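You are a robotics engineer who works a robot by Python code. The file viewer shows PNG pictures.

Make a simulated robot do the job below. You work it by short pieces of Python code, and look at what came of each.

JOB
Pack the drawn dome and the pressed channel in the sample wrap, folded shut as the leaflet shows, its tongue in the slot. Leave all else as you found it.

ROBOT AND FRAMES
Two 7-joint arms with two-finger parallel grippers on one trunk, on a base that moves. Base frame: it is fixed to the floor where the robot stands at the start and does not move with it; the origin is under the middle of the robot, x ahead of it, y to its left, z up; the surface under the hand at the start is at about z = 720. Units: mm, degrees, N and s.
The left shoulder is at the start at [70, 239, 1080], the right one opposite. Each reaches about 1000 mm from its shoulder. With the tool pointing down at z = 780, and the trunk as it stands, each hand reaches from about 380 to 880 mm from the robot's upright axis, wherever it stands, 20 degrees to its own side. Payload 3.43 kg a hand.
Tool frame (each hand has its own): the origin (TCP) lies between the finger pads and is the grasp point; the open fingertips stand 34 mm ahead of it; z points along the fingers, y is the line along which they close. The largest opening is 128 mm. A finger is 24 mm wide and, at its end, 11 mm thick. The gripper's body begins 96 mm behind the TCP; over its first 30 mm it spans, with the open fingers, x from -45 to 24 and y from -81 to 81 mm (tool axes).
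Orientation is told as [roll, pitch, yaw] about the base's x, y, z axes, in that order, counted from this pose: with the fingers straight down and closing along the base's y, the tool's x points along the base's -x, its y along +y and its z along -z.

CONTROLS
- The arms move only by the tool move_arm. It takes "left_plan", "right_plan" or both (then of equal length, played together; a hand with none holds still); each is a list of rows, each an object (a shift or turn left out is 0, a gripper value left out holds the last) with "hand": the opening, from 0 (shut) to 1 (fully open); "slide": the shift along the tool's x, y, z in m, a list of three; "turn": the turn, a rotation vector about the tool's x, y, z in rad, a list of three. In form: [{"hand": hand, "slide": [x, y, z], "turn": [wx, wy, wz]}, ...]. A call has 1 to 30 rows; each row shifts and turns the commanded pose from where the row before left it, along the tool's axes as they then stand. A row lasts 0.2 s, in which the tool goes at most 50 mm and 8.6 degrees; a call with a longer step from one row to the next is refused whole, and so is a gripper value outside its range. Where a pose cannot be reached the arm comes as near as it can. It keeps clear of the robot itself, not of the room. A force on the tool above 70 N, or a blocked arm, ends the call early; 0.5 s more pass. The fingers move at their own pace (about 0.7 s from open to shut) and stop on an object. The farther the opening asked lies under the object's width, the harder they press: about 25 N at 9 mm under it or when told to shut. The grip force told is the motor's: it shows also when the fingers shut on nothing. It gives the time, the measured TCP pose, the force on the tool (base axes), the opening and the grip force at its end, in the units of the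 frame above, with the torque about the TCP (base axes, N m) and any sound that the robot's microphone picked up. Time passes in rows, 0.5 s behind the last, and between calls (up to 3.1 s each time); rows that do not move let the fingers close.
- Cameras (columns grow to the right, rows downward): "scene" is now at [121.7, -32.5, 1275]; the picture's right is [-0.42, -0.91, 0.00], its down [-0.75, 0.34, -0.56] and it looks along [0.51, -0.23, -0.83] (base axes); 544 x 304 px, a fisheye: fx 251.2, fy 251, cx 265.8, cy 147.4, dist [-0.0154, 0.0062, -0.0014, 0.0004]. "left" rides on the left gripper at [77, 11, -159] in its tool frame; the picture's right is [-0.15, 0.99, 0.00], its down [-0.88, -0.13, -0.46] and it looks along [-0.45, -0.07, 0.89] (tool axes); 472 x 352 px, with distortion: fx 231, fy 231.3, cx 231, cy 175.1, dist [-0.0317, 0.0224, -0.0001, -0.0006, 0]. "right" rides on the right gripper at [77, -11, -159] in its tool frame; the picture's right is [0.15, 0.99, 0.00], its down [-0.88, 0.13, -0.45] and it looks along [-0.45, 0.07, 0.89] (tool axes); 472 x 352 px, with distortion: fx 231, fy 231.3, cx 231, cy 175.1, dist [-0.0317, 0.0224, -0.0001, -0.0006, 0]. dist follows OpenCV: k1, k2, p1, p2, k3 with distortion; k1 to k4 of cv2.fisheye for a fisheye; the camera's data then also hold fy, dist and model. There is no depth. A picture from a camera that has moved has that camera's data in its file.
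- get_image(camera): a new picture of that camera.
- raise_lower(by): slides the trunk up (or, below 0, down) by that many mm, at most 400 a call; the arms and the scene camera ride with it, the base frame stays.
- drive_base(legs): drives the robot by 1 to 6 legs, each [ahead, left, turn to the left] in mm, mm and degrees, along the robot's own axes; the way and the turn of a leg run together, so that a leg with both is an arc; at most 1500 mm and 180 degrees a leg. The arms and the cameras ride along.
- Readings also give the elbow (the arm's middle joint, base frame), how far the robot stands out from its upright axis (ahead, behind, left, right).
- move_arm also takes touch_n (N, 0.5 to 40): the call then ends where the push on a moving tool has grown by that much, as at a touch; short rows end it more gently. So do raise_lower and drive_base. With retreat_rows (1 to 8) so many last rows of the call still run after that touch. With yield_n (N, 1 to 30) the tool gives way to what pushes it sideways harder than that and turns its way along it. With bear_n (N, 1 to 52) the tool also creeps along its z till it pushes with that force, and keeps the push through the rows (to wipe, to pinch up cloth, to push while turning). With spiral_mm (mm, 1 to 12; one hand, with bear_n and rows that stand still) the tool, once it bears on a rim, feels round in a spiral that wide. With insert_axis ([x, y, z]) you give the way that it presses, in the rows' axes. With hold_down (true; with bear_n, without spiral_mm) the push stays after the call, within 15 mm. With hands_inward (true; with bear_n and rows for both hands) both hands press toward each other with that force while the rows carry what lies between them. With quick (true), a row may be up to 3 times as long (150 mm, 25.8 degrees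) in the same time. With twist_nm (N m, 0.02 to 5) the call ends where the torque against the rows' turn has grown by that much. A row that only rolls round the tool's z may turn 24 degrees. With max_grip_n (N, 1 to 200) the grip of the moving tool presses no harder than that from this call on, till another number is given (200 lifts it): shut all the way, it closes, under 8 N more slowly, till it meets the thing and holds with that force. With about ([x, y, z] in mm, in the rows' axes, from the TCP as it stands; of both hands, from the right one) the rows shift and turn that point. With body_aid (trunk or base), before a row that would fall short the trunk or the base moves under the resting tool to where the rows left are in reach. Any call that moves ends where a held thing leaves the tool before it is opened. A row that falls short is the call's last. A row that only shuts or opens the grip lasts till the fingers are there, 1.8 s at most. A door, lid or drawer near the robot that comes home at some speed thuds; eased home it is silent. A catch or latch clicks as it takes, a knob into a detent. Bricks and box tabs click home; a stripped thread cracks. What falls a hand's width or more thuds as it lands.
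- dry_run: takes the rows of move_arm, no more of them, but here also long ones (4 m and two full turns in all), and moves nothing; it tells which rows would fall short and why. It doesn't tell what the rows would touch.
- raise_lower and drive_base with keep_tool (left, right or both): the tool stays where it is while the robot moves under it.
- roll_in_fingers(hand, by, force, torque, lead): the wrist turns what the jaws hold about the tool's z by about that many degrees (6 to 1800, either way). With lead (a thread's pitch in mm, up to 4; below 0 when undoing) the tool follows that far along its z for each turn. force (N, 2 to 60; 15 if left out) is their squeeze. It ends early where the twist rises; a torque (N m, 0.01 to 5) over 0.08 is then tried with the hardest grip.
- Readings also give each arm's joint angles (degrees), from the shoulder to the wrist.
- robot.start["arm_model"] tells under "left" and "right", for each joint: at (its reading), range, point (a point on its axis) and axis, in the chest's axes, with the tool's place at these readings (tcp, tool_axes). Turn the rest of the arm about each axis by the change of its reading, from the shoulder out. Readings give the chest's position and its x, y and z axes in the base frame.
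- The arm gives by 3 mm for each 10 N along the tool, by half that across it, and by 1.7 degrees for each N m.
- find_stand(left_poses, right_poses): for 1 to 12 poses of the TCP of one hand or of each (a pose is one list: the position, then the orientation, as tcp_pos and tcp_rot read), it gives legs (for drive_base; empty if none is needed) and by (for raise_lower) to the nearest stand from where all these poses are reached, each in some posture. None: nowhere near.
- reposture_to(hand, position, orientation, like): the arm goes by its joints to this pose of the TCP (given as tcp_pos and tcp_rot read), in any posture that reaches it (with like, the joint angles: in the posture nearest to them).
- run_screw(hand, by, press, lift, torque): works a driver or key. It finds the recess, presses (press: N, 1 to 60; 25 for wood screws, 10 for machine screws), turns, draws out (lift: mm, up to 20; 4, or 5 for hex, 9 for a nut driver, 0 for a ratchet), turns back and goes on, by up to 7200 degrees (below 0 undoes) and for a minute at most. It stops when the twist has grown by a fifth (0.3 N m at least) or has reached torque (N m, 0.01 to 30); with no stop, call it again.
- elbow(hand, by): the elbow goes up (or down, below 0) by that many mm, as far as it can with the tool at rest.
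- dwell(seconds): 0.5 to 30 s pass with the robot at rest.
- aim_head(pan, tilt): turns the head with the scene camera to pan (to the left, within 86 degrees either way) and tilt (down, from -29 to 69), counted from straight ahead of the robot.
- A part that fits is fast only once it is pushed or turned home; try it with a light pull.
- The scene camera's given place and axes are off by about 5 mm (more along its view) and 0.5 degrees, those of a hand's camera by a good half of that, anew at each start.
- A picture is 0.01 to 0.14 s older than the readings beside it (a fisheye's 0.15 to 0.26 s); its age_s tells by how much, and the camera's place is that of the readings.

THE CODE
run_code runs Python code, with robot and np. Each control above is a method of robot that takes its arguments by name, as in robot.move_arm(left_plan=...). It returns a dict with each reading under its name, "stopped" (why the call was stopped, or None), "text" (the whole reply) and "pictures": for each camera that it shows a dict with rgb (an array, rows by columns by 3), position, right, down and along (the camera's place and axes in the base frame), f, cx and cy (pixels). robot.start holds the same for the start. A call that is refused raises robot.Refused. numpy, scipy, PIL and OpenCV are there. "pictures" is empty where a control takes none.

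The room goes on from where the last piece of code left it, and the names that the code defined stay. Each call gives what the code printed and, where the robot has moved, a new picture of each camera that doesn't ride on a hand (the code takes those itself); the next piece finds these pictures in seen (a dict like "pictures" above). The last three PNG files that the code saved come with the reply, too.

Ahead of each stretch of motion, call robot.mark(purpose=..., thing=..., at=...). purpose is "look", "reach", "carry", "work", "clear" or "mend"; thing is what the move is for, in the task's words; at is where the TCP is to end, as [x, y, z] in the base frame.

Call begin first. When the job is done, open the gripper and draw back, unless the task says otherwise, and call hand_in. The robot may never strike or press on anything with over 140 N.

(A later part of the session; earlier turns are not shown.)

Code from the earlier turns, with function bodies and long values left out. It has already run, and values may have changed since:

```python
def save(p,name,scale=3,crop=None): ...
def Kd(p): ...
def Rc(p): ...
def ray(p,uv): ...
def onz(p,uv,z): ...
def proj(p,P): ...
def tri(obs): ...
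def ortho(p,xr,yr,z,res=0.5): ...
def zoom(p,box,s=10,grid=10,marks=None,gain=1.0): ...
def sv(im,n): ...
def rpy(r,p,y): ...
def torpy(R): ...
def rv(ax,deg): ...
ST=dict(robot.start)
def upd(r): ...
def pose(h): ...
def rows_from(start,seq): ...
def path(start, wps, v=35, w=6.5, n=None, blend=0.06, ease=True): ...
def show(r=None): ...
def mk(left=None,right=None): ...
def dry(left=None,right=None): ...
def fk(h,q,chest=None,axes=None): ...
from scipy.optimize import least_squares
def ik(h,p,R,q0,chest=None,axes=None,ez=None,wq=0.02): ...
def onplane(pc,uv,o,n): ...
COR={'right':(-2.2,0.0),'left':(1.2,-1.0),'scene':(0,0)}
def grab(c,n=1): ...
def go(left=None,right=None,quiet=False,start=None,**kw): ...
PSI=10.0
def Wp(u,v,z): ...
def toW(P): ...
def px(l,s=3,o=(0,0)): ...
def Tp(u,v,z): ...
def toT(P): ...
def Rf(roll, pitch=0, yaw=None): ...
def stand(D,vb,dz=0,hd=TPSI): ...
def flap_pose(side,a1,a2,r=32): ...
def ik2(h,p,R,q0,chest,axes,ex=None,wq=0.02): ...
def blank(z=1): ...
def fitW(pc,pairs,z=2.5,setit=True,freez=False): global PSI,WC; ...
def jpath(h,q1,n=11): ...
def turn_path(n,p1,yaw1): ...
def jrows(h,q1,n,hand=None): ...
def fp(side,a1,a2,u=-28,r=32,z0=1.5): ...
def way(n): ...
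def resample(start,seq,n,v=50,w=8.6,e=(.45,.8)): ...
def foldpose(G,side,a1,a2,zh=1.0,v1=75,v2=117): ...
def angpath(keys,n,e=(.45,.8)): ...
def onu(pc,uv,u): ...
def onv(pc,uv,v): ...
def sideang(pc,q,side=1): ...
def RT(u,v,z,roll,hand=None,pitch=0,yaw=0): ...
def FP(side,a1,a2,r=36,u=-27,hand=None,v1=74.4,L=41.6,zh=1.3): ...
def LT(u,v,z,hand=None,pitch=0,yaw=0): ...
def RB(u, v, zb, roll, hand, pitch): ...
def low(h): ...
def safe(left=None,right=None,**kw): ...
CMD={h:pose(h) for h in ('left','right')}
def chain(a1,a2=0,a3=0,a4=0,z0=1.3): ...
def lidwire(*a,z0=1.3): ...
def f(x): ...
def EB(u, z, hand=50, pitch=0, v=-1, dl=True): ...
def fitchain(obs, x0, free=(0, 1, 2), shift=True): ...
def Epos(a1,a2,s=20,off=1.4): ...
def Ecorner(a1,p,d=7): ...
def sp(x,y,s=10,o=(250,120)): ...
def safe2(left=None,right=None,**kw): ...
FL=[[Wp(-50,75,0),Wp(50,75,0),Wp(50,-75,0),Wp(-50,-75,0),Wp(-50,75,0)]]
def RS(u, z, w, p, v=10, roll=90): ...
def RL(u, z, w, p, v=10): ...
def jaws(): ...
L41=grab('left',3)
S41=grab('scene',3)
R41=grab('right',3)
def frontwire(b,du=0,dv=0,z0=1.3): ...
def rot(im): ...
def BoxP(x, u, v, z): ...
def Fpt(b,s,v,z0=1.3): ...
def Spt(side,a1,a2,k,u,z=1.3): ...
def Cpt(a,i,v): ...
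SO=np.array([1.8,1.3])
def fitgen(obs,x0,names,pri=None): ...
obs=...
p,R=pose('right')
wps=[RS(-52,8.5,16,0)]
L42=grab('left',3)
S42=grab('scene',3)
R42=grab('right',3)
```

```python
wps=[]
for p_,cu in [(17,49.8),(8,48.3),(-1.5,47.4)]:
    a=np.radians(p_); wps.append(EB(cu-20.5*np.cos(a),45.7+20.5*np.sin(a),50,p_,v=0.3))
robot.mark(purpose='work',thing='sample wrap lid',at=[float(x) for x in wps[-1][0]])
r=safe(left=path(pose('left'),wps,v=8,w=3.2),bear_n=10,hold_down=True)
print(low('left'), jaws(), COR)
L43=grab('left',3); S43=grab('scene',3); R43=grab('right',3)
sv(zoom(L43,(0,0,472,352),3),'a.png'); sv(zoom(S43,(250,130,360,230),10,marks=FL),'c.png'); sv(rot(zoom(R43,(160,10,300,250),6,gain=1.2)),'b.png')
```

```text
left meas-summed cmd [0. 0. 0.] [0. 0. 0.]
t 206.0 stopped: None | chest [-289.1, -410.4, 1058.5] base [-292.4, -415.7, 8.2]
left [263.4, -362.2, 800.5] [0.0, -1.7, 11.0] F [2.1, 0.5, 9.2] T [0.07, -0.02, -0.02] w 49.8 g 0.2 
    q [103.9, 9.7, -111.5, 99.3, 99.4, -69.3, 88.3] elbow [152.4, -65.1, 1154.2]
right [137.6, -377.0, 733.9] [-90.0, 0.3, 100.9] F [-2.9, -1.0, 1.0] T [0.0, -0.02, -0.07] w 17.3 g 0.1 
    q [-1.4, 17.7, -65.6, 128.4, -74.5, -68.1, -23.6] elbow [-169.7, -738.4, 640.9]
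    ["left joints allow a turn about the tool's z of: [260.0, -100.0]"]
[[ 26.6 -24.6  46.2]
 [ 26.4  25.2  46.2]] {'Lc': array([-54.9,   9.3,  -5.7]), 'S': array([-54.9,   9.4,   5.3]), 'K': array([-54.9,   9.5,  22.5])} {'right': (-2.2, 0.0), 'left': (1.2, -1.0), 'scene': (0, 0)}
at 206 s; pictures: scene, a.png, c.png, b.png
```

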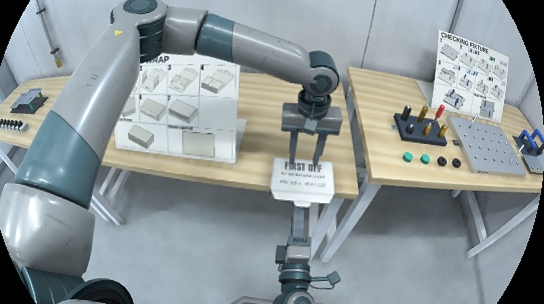

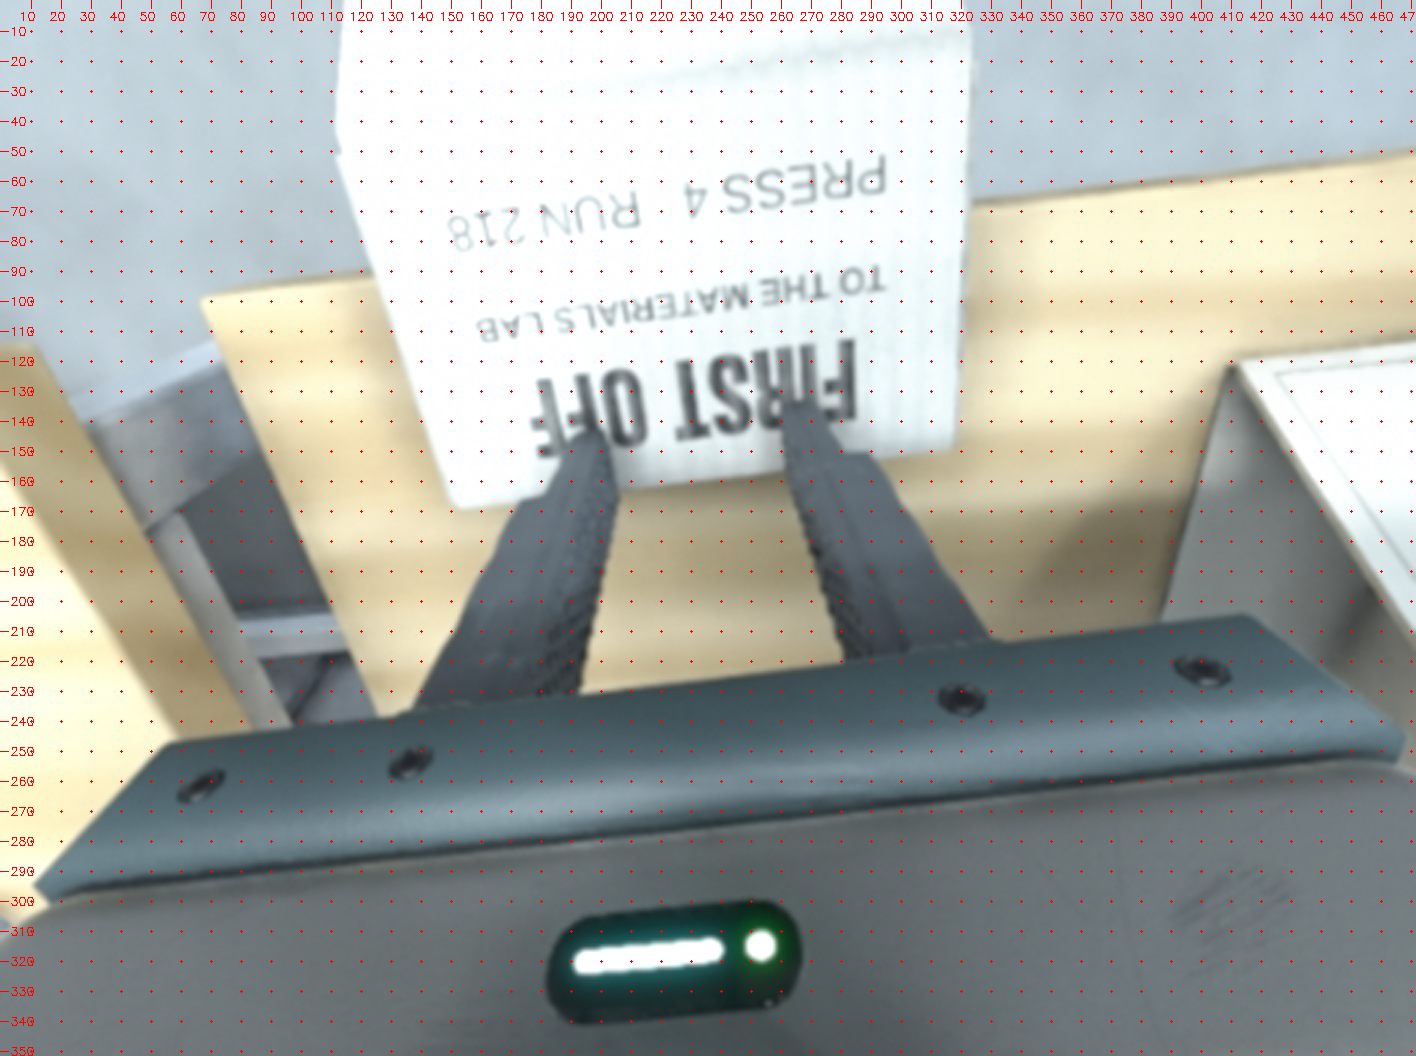

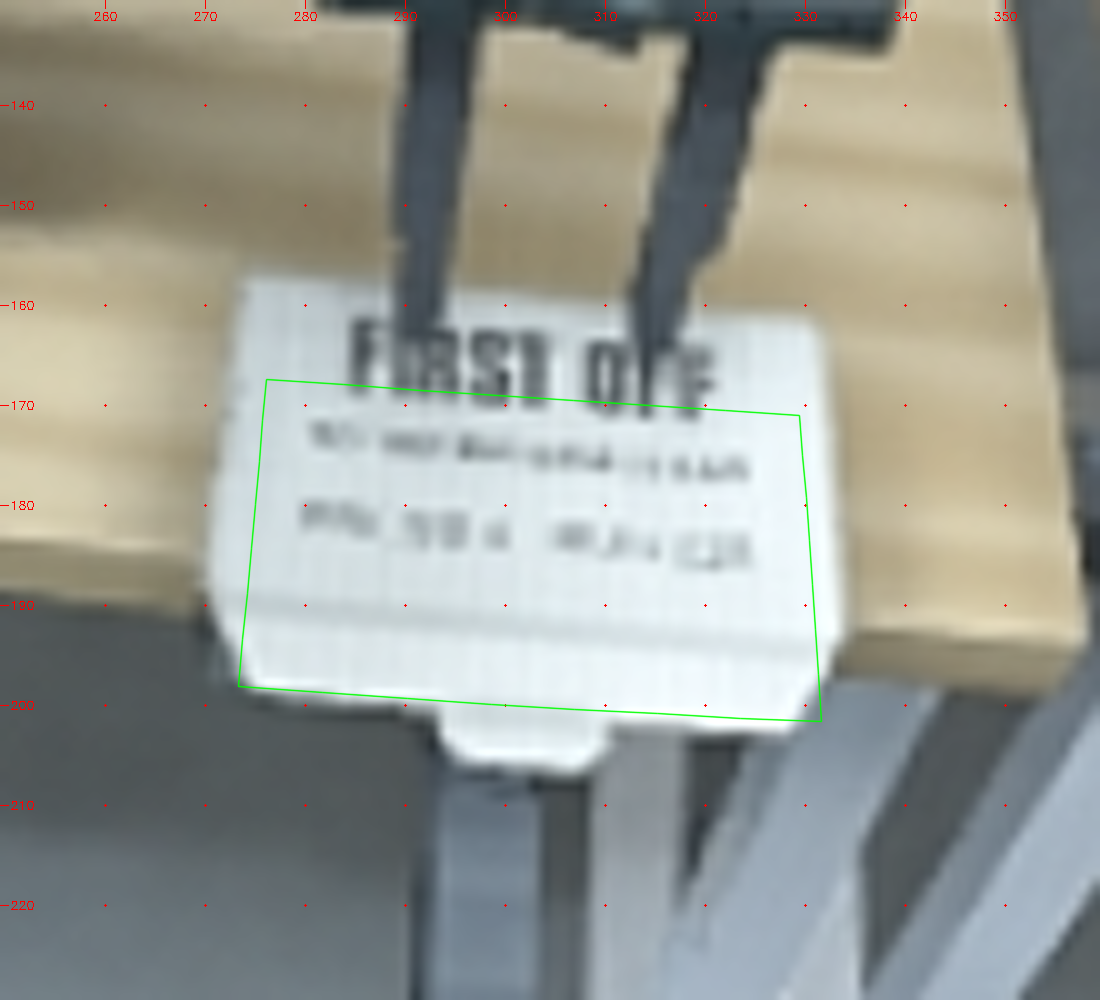

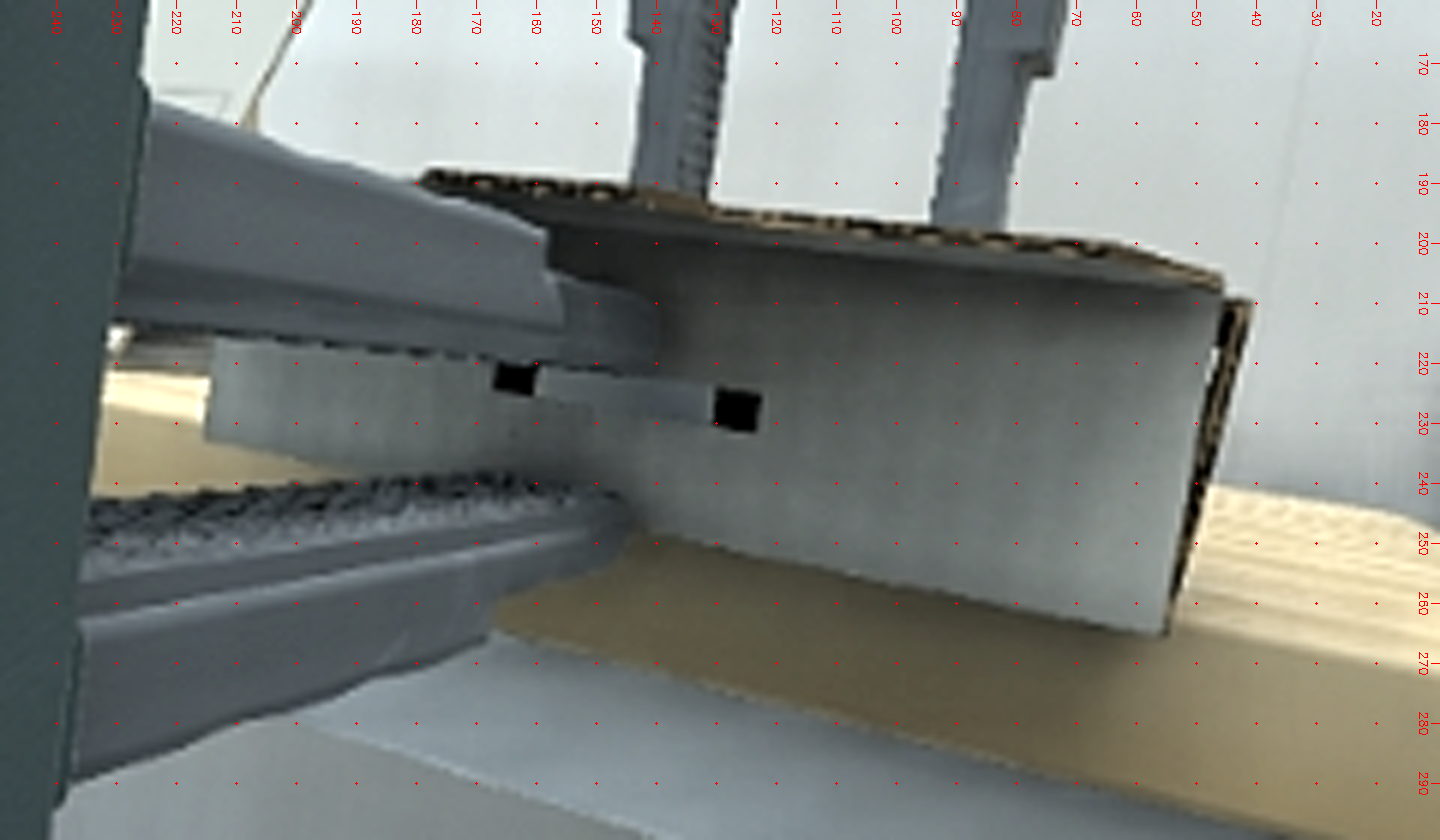

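```python
COR['right']=(0.4,0.0)
R43=grab('right',4)
def fingerwire(h='right'):
    p,R=pose(h); w=ST[h+'_grip_width']/2; o=[]
    for s in (-1,1):
        o+=[[p+R@[12,s*w,-40],p+R@[12,s*w,34],p+R@[12,s*(w+11),34],p+R@[12,s*(w+11),-8]],[p+R@[12,s*w,34],p+R@[-12,s*w,34],p+R@[-12,s*w,-40]]]
    return o
def rz(x,y,s=6,box=(160,10,300,250)):  # pixel of a rotated zoom -> raw pixel
    return (box[0]+y/s-.5, box[3]-x/s-.5)
A=lambda d:(d['a1'],d['a2'],d.get('a3',0),d.get('a4',0))
obs=[(R43,rz(1163,636),lambda d:Fpt(d['b'],0,-75)),(R43,rz(1220,297),lambda d:Fpt(d['b'],43,-75)),(R43,rz(204,438),lambda d:Fpt(d['b'],0,75)),
(R43,rz(762,392),lambda d:Fpt(d['b'],d['s2'],-21)),(R43,rz(757,432),lambda d:Fpt(d['b'],d['s1'],-21)),(R43,rz(493,392),lambda d:Fpt(d['b'],d['s1'],21)),
(R43,rz(1246,304),lambda d:Spt(-1,d['r1'],90,0,-48.5)),
(R43,rz(1224,281),lambda d:Cpt(A(d),2,-75.5)),(R43,rz(1118,250),lambda d:Cpt(A(d),3,-64)),
(S43,sp(243,273,o=(250,130)),lambda d:Cpt(A(d),1,75.5)),(S43,sp(822,318,o=(250,130)),lambda d:Cpt(A(d),1,-75.5)),(S43,sp(520,769,o=(250,130)),lambda d:Cpt(A(d),4,0)),(S43,sp(246,686,o=(250,130)),lambda d:Cpt(A(d),3,64)),(S43,sp(790,733,o=(250,130)),lambda d:Cpt(A(d),3,-64)),
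(L43,(152.5,169.5),lambda d:Cpt(A(d),1,-75.5)),(L43,(317.5,149),lambda d:Cpt(A(d),1,75.5))]
D=fitgen(obs,[-4,0,0,0,90,86,90,90,0,16.7,22.7],['du','dv','dpsi','dz','b','r1','a1','a2','a3','s1','s2'],pri={'dz':(0,2),'a3':(0,1)})
def boxwire(d):
    bx=[d.get(k,0) for k in ('du','dv','dpsi','dz')]; F=lambda s,v:BoxP(bx,*Fpt(d['b'],s,v)); s1,s2=d.get('s1',16.7),d.get('s2',22.7)
    o=[[F(0,75),F(43,75),F(43,-75),F(0,-75),F(0,75)],[F(s1,21),F(s2,21),F(s2,-21),F(s1,-21),F(s1,21)]]
    return o+[[BoxP(bx,*toW(P)) for P in poly] for poly in lidwire(*A(d))]
sv(rot(zoom(R43,(160,10,300,250),6,gain=1.6,marks=boxwire(D)+fingerwire())),'b.png')
sv(rot(zoom(R43,(180,30,240,190),9,gain=2.2)),'a.png')
```

```text
{'du': (np.float64(-2.6), np.float64(0.9)), 'dv': (np.float64(1.3), np.float64(0.2)), 'dpsi': (np.float64(-0.3), np.float64(0.2)), 'dz': (np.float64(-0.2), np.float64(0.2)), 'b': (np.float64(94.5), np.float64(3.3)), 'r1': (np.float64(85.5), np.float64(0.6)), 'a1': (np.float64(92.5), np.float64(1.3)), 'a2': (np.float64(87.7), np.float64(1.3)), 'a3': (np.float64(0.1), np.float64(0.6)), 's1': (np.float64(16.8), np.float64(0.4)), 's2': (np.float64(22.5), np.float64(0.6))}
res [[-0.8, 0.6], [-1.0, 0.4], [1.0, 0.8], [0.1, -0.6], [0.1, -0.3], [-0.1, -0.2], [0.1, 0.0], [0.1, -0.2], [-0.1, 0.7], [0.3, -0.1], [-0.9, -0.5], [0.7, -0.3], [0.8, 0.7], [0.7, -0.5], [0.5, -0.1], [-1.5, -0.3]]
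at 206 s; pictures: b.png, a.png
```

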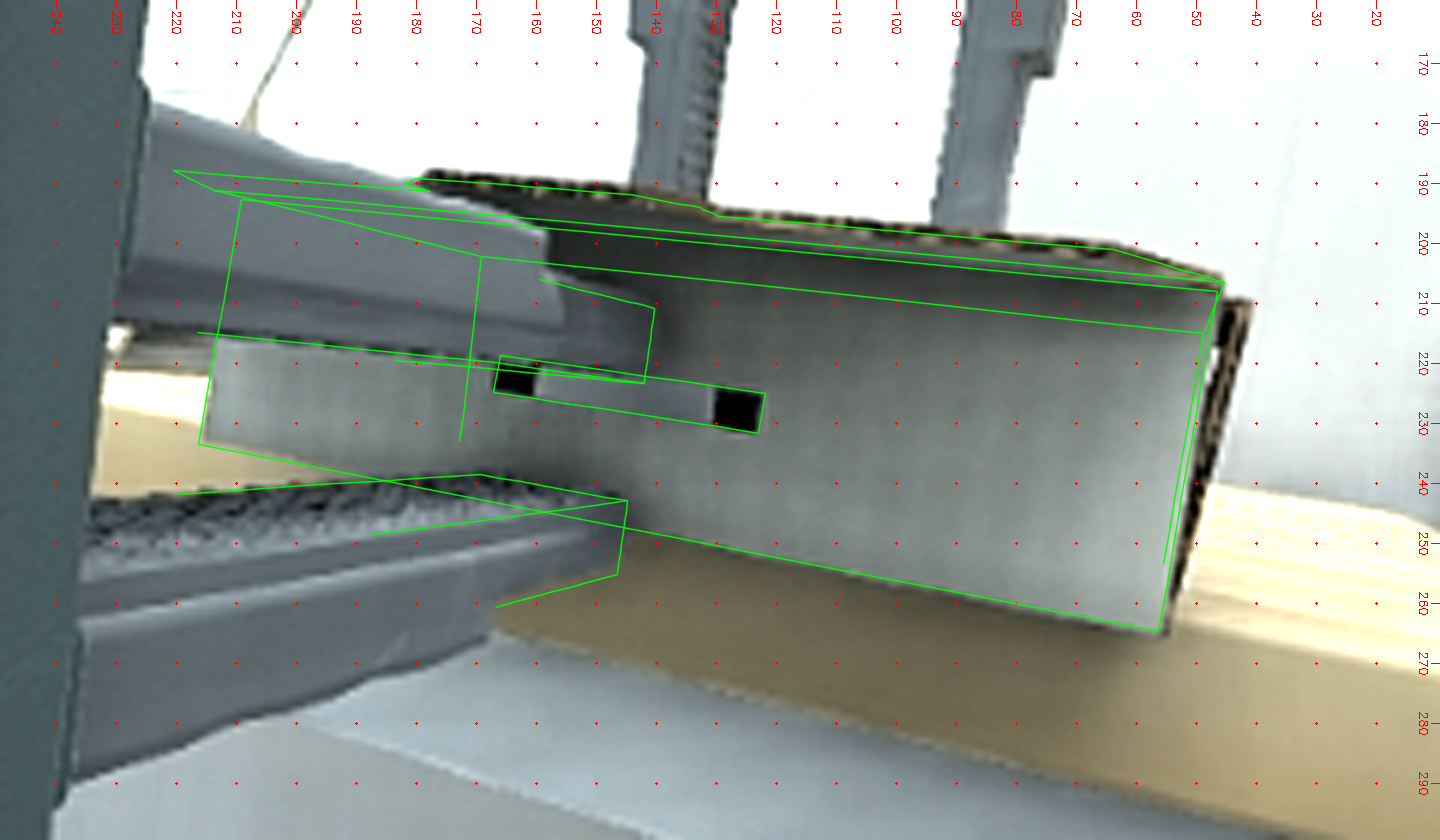

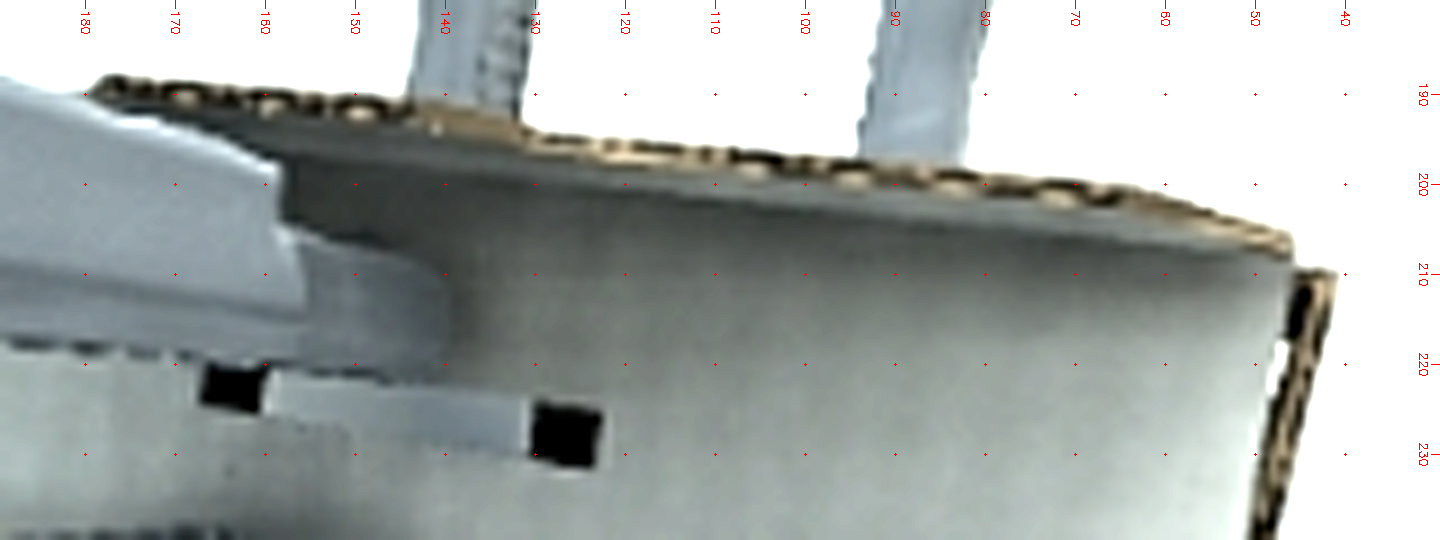

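```python
WC=Wp(-4.2,1.3,0); PSI=PSI-0.3
FL=[[Wp(-50,75,0),Wp(50,75,0),Wp(50,-75,0),Wp(-50,-75,0),Wp(-50,75,0)]]
robot.mark(purpose='work',thing='sample wrap lid',at=[float(x) for x in pose('left')[0]])
r=upd(robot.move_arm(left_plan=[{'slide':[0,0,0]}],bear_n=20,hold_down=True)); CMD['left']=pose('left'); print(low('left'),ST['left_force'],ST['right_force'],jaws())
wps=[RS(-88,9,20,2,v=9),RL(-98,12,20,10,v=9),RL(-98,54,20,20,v=9),RL(-86,55,20,20,v=9)]
robot.mark(purpose='reach',thing='sample wrap tongue',at=[float(x) for x in wps[-1][0]])
r=safe2(right=path(CMD['right'],wps,v=13,w=5,blend=0.04))
print(low('left'), jaws())
L44=grab('left',3); S44=grab('scene',3); R44=grab('right',4)
NOM=dict(b=90,a1=90,a2=90)
sv(zoom(S44,(250,130,360,230),10),'c.png'); sv(rot(zoom(R44,(190,20,350,250),6,gain=1.4,marks=boxwire(NOM)+fingerwire())),'b.png'); sv(rot(zoom(R44,(190,20,350,250),6,gain=1.4)),'a.png')
```

```text
[[ 31.1 -25.8  46. ]
 [ 30.5  24.   46. ]] [1.1, -0.1, 14.9] [-2.2, 0.1, 0.1] {'Lc': array([-50.7,   7.8,  -5.6]), 'S': array([-50.7,   7.8,   5.4]), 'K': array([-50.7,   7.9,  22.6])}
right meas-summed cmd [-1.  -2.3 -2.6] [-0.4  0.2  0.2]
t 209.1 stopped: None | chest [-289.9, -410.2, 1059.5] base [-292.4, -415.7, 8.2]
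left [263.6, -362.4, 800.2] [-0.1, -1.3, 11.0] F [0.5, 0.4, 19.7] T [0.09, 0.22, -0.01] w 49.8 g 0.0 
    q [103.7, 9.7, -111.3, 98.8, 99.7, -69.5, 87.8] elbow [150.8, -61.4, 1151.1]
right [96.6, -385.3, 780.5] [-109.7, 0.3, 100.7] F [-0.1, -0.4, 0.4] T [0.04, 0.0, -0.02] w 20.2 g 0.1 
    q [-1.8, 20.2, -70.9, 124.8, -100.7, -67.2, -8.7] elbow [-173.1, -755.9, 644.6]
    ["right joints allow a turn about the tool's z of: [180.0, -180.0]"]
[[ 30.9 -26.   46. ]
 [ 30.4  23.8  45.9]] {'Lc': array([-87.4,   7. ,  52.1]), 'S': array([-91.1,   7.1,  62.5]), 'K': array([-97.9,   7.1,  81.5])}
at 209 s; pictures: scene, c.png, b.png, a.png
```

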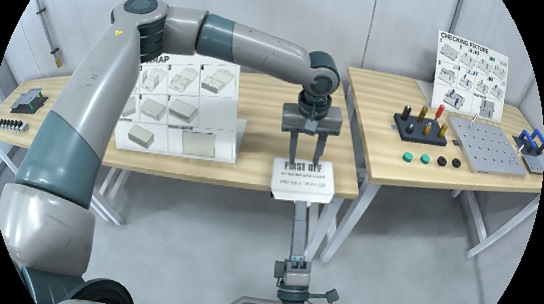

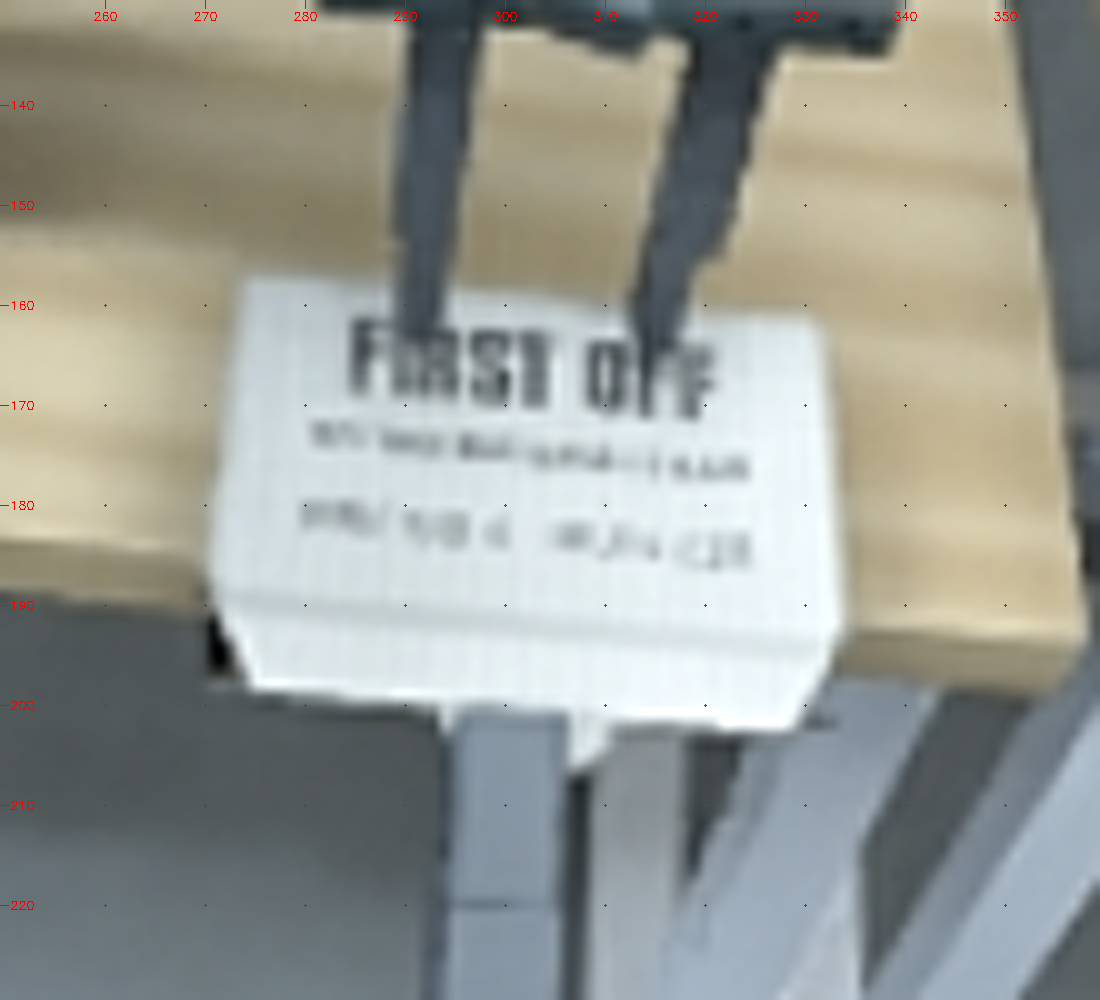

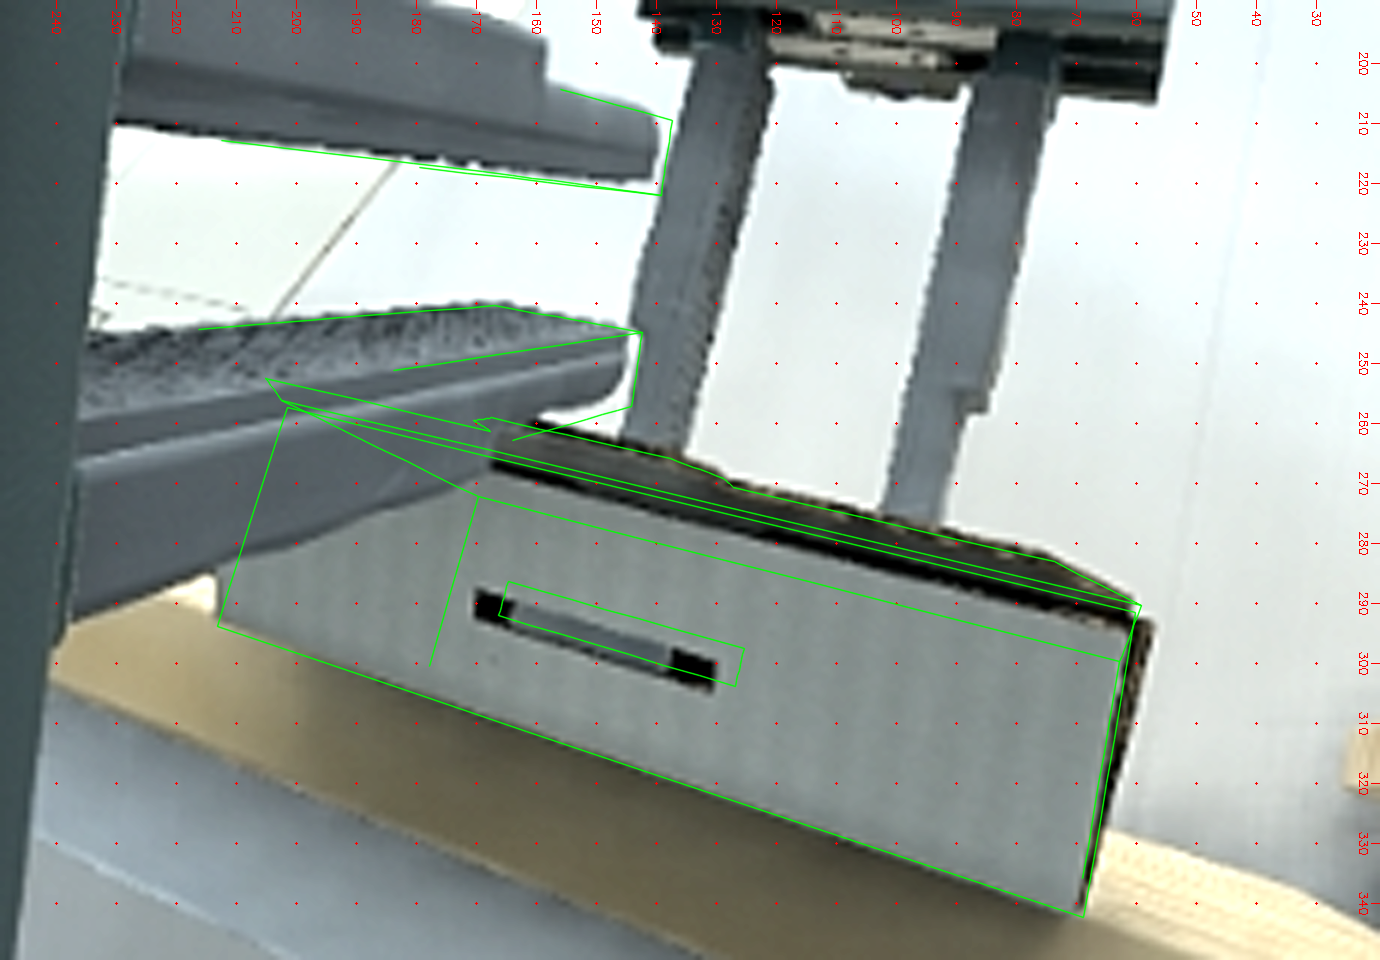

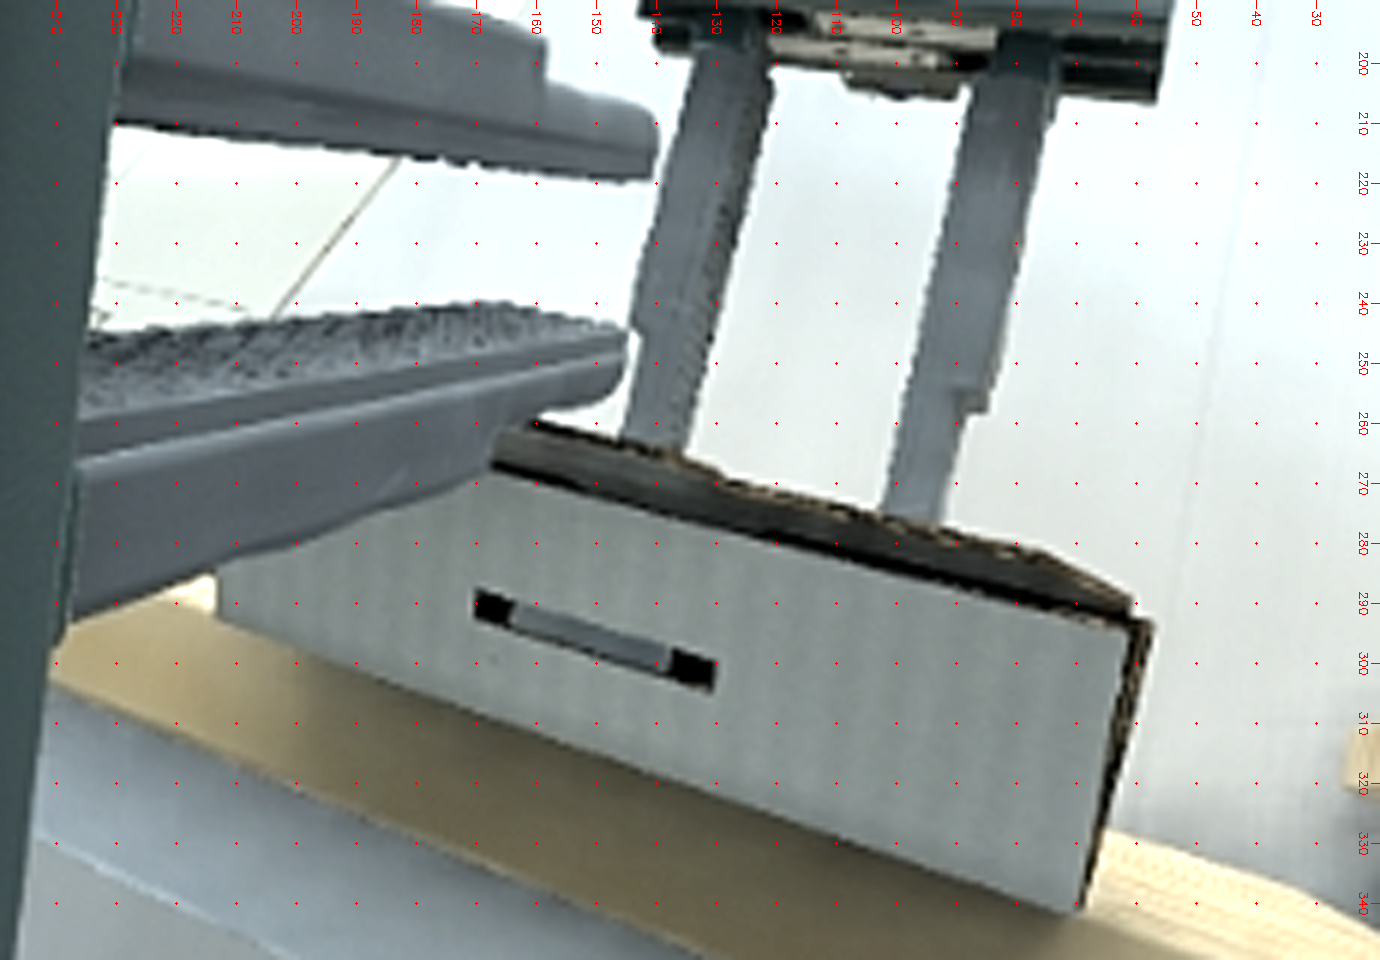

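```python
DZ=2.3; DU=0.8
wps=[RL(u+DU,z+DZ,20,20,v=9) for u,z in [(-84.5,47),(-84,37),(-82,30.5)]]
robot.mark(purpose='work',thing='sample wrap tongue',at=[float(x) for x in wps[-1][0]])
r=safe2(right=path(CMD['right'],wps,v=5,w=5,blend=0.04),touch_n=6)
print(low('left'), jaws())
S45=grab('scene',3); R45=grab('right',4)
BX=(180,20,330,250)
sv(zoom(S45,(250,130,360,230),10),'c.png'); sv(rot(zoom(R45,BX,6,gain=1.4)),'a.png'); sv(rot(zoom(R45,(230,100,300,190),14,gain=1.6)),'b.png')
```

```text
right meas-summed cmd [ 0.2 -1.6  0.6] [-0.4 -0.1  0.1]
t 210.9 stopped: None | chest [-290.2, -410.4, 1059.6] base [-292.4, -415.7, 8.2]
left [263.5, -362.5, 800.2] [-0.1, -1.3, 10.9] F [-0.1, 0.0, 19.3] T [0.07, 0.2, -0.08] w 49.8 g 0.0 
    q [103.6, 9.7, -111.3, 98.8, 99.6, -69.5, 87.8] elbow [150.8, -61.4, 1151.1]
right [102.5, -383.7, 761.5] [-110.0, 0.4, 100.6] F [-0.4, -1.5, 3.8] T [0.0, -0.19, -0.07] w 19.1 g 0.0 
    q [-1.6, 20.3, -70.7, 121.2, -102.1, -68.0, -4.8] elbow [-172.5, -757.4, 648.5]
    ["right joints allow a turn about the tool's z of: [180.0, -190.0]"]
[[ 30.7 -26.1  46. ]
 [ 30.3  23.7  45.9]] {'Lc': array([-81.4,   7.4,  33.8]), 'S': array([-85.2,   7.5,  44.2]), 'K': array([-91.7,   7.6,  62.1])}
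at 211 s; pictures: scene, c.png, a.png, b.png
```

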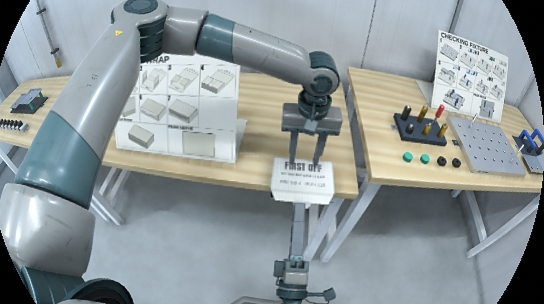

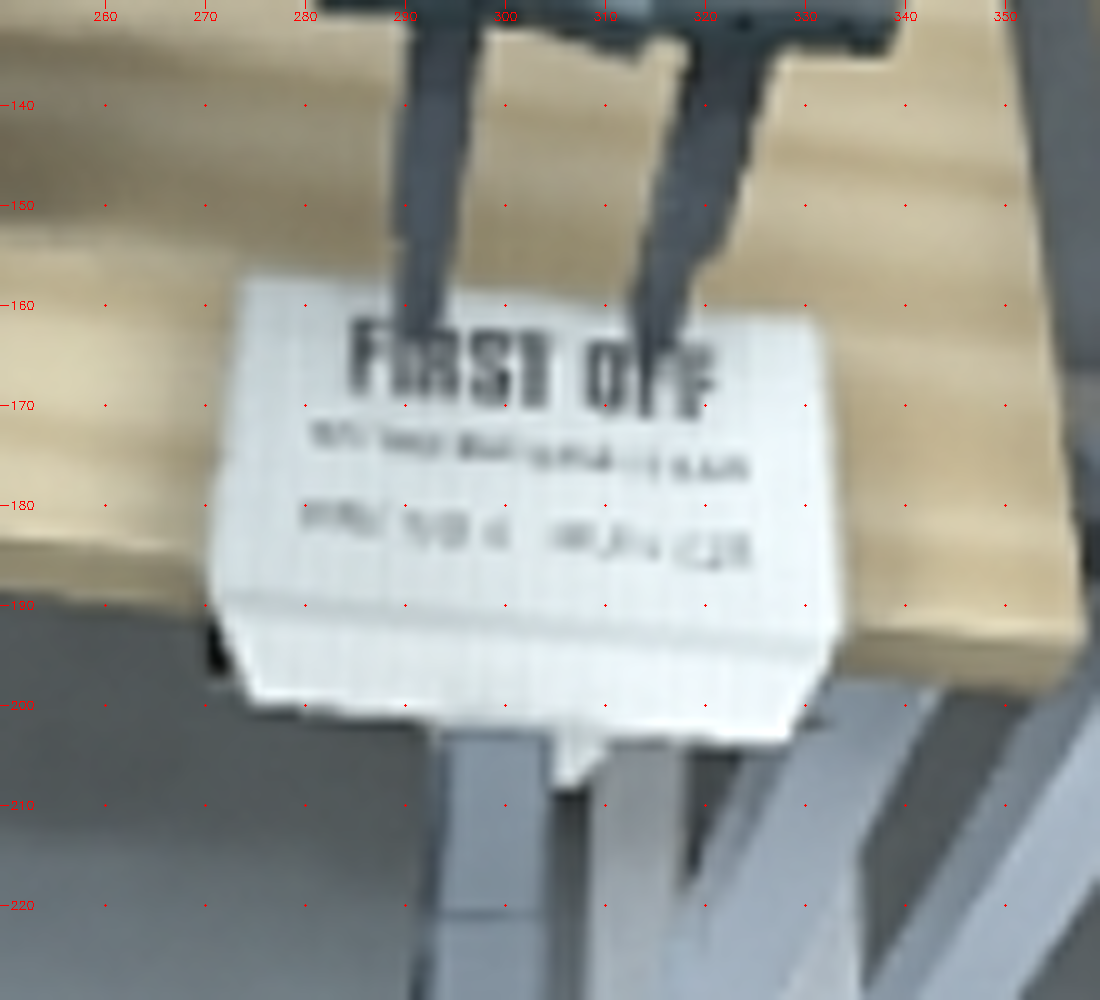

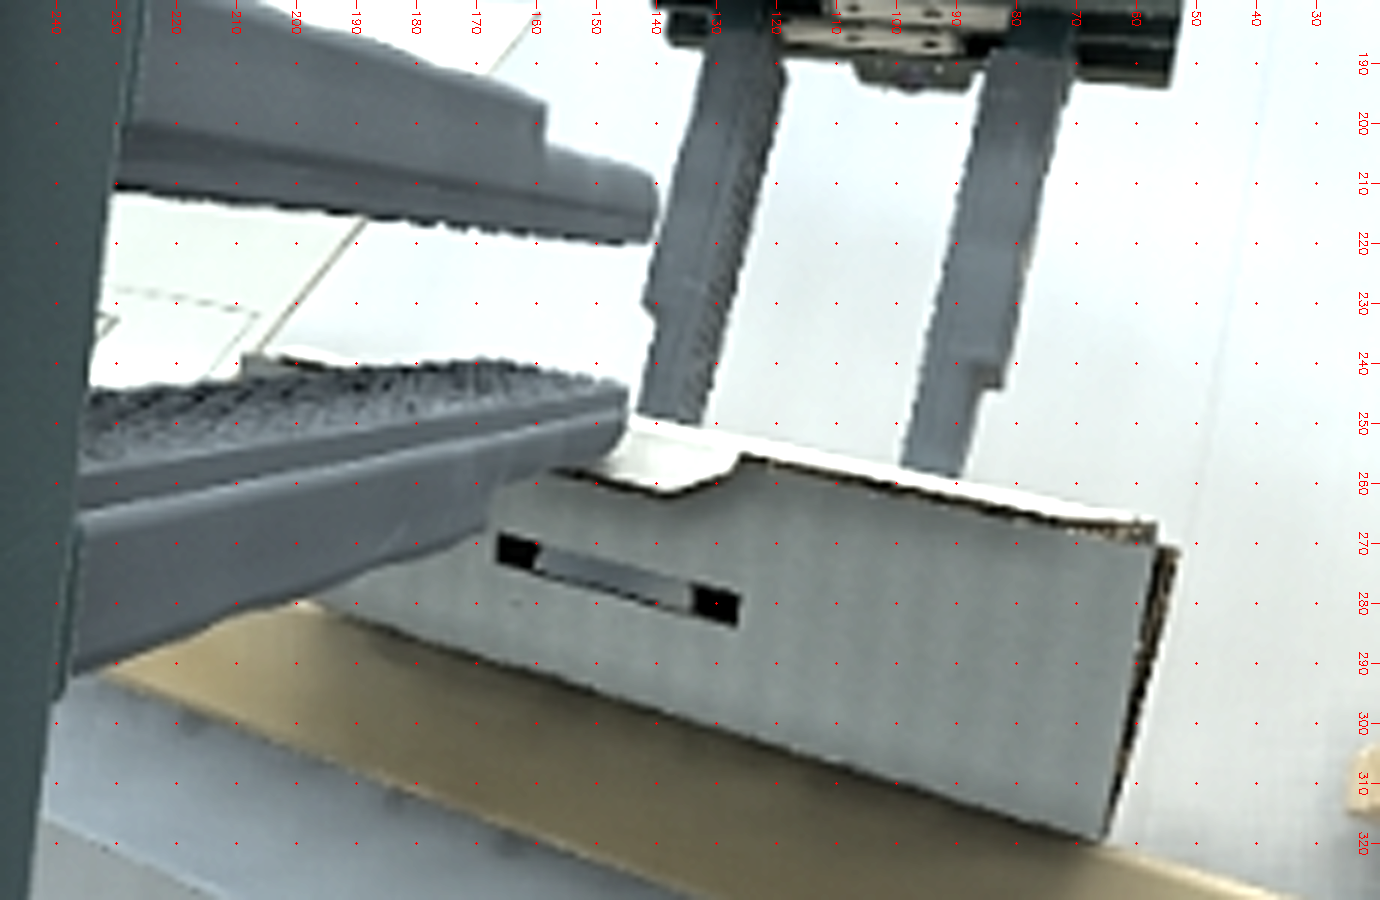

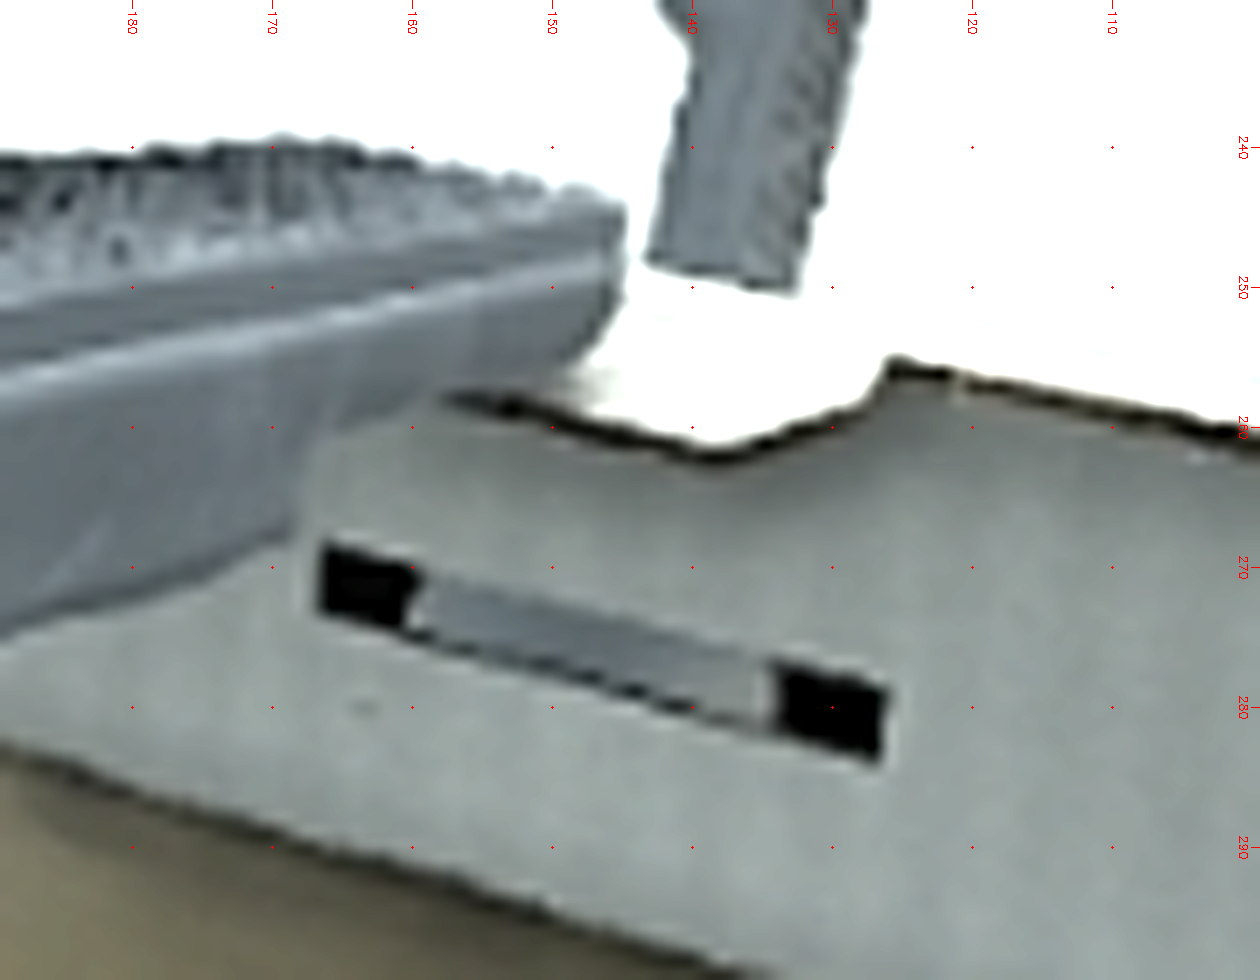

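```python
def fitgen(obs,x0,names,pri=None,fix=None):
    def f(x):
        d=dict(fix or {}); d.update(zip(names,x)); bx=[d.get(k,0) for k in ('du','dv','dpsi','dz')]
        e=np.concatenate([proj(pc,[BoxP(bx,*fn(d))])[0]-np.array(uv) for pc,uv,fn in obs])
        return np.r_[e,[(d[k]-m)/s for k,(m,s) in (pri or {}).items()]]
    s=least_squares(f,x0); d=dict(zip(names,map(float,s.x))); sd=np.sqrt(np.diag(np.linalg.pinv(s.jac.T@s.jac)))*.6
    print({k:'%.1f±%.1f'%(v,e) for (k,v),e in zip(d.items(),sd)}); print('res',s.fun[:2*len(obs)].reshape(-1,2).round(1).tolist()); d={**(fix or {}),**d}
    print('chain',(np.array(chain(*A(d)))+[d.get('du',0),d.get('dz',0)]).round(1).tolist()); return d
B2=(230,100,300,190); r2=lambda x,y:rz(x,y,14,B2); r1=lambda x,y:rz(x,y,6,BX)
obs=[(R45,r1(1102,841),lambda d:Fpt(d['b'],0,-75)),(R45,r2(890,688),lambda d:Fpt(d['b'],22.6,-21)),(R45,r2(882,768),lambda d:Fpt(d['b'],16.7,-21)),(R45,r2(316,612),lambda d:Fpt(d['b'],16.7,21)),(R45,r2(320,540),lambda d:Fpt(d['b'],22.6,21)),
(R45,r1(1158,527),lambda d:Cpt(A(d),2,-75.5)),(R45,r2(890,364),lambda d:Cpt(A(d),3,-20)),(R45,r2(718,457),lambda d:Cpt(A(d),4,-d['tw'])),
(R44,rz(690,462,6,(190,20,350,250)),lambda d:Cpt((90,d['a2'],0,0),4,-d['tw']))]
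D=fitgen(obs,[0,0,0,62,90,15,25,14],['du','dv','dz','b','a2','a3','a4','tw'],pri={'du':(0,.7),'tw':(14,1)},fix=dict(a1=90))
sv(rot(zoom(R45,B2,14,gain=1.2,marks=boxwire(D)+fingerwire())),'b.png')
# tongue outline from the picture with the lid up
R42c=dict(R42); R42c['cx']+=2.6
sv(rot(zoom(R42c,(108,100,156,172),18,gain=1.6,marks=boxwire(dict(b=90,a1=85,a2=69)))),'a.png')
```

```text
{'du': '0.1±0.4', 'dv': '0.7±0.2', 'dz': '0.7±0.4', 'b': '63.5±2.9', 'a2': '90.1±0.2', 'a3': '15.2±1.5', 'a4': '25.7±4.3', 'tw': '15.2±0.4'}
res [[-0.2, -0.2], [-0.4, -0.3], [-0.0, -0.1], [0.5, 0.3], [0.0, 0.1], [0.6, -0.3], [0.3, -0.2], [0.0, -1.6], [-0.9, 2.4]]
chain [[50.1, 2.0], [50.1, 45.9], [-52.5, 45.7], [-76.6, 39.1], [-87.5, 29.6]]
at 211 s; pictures: b.png, a.png
```

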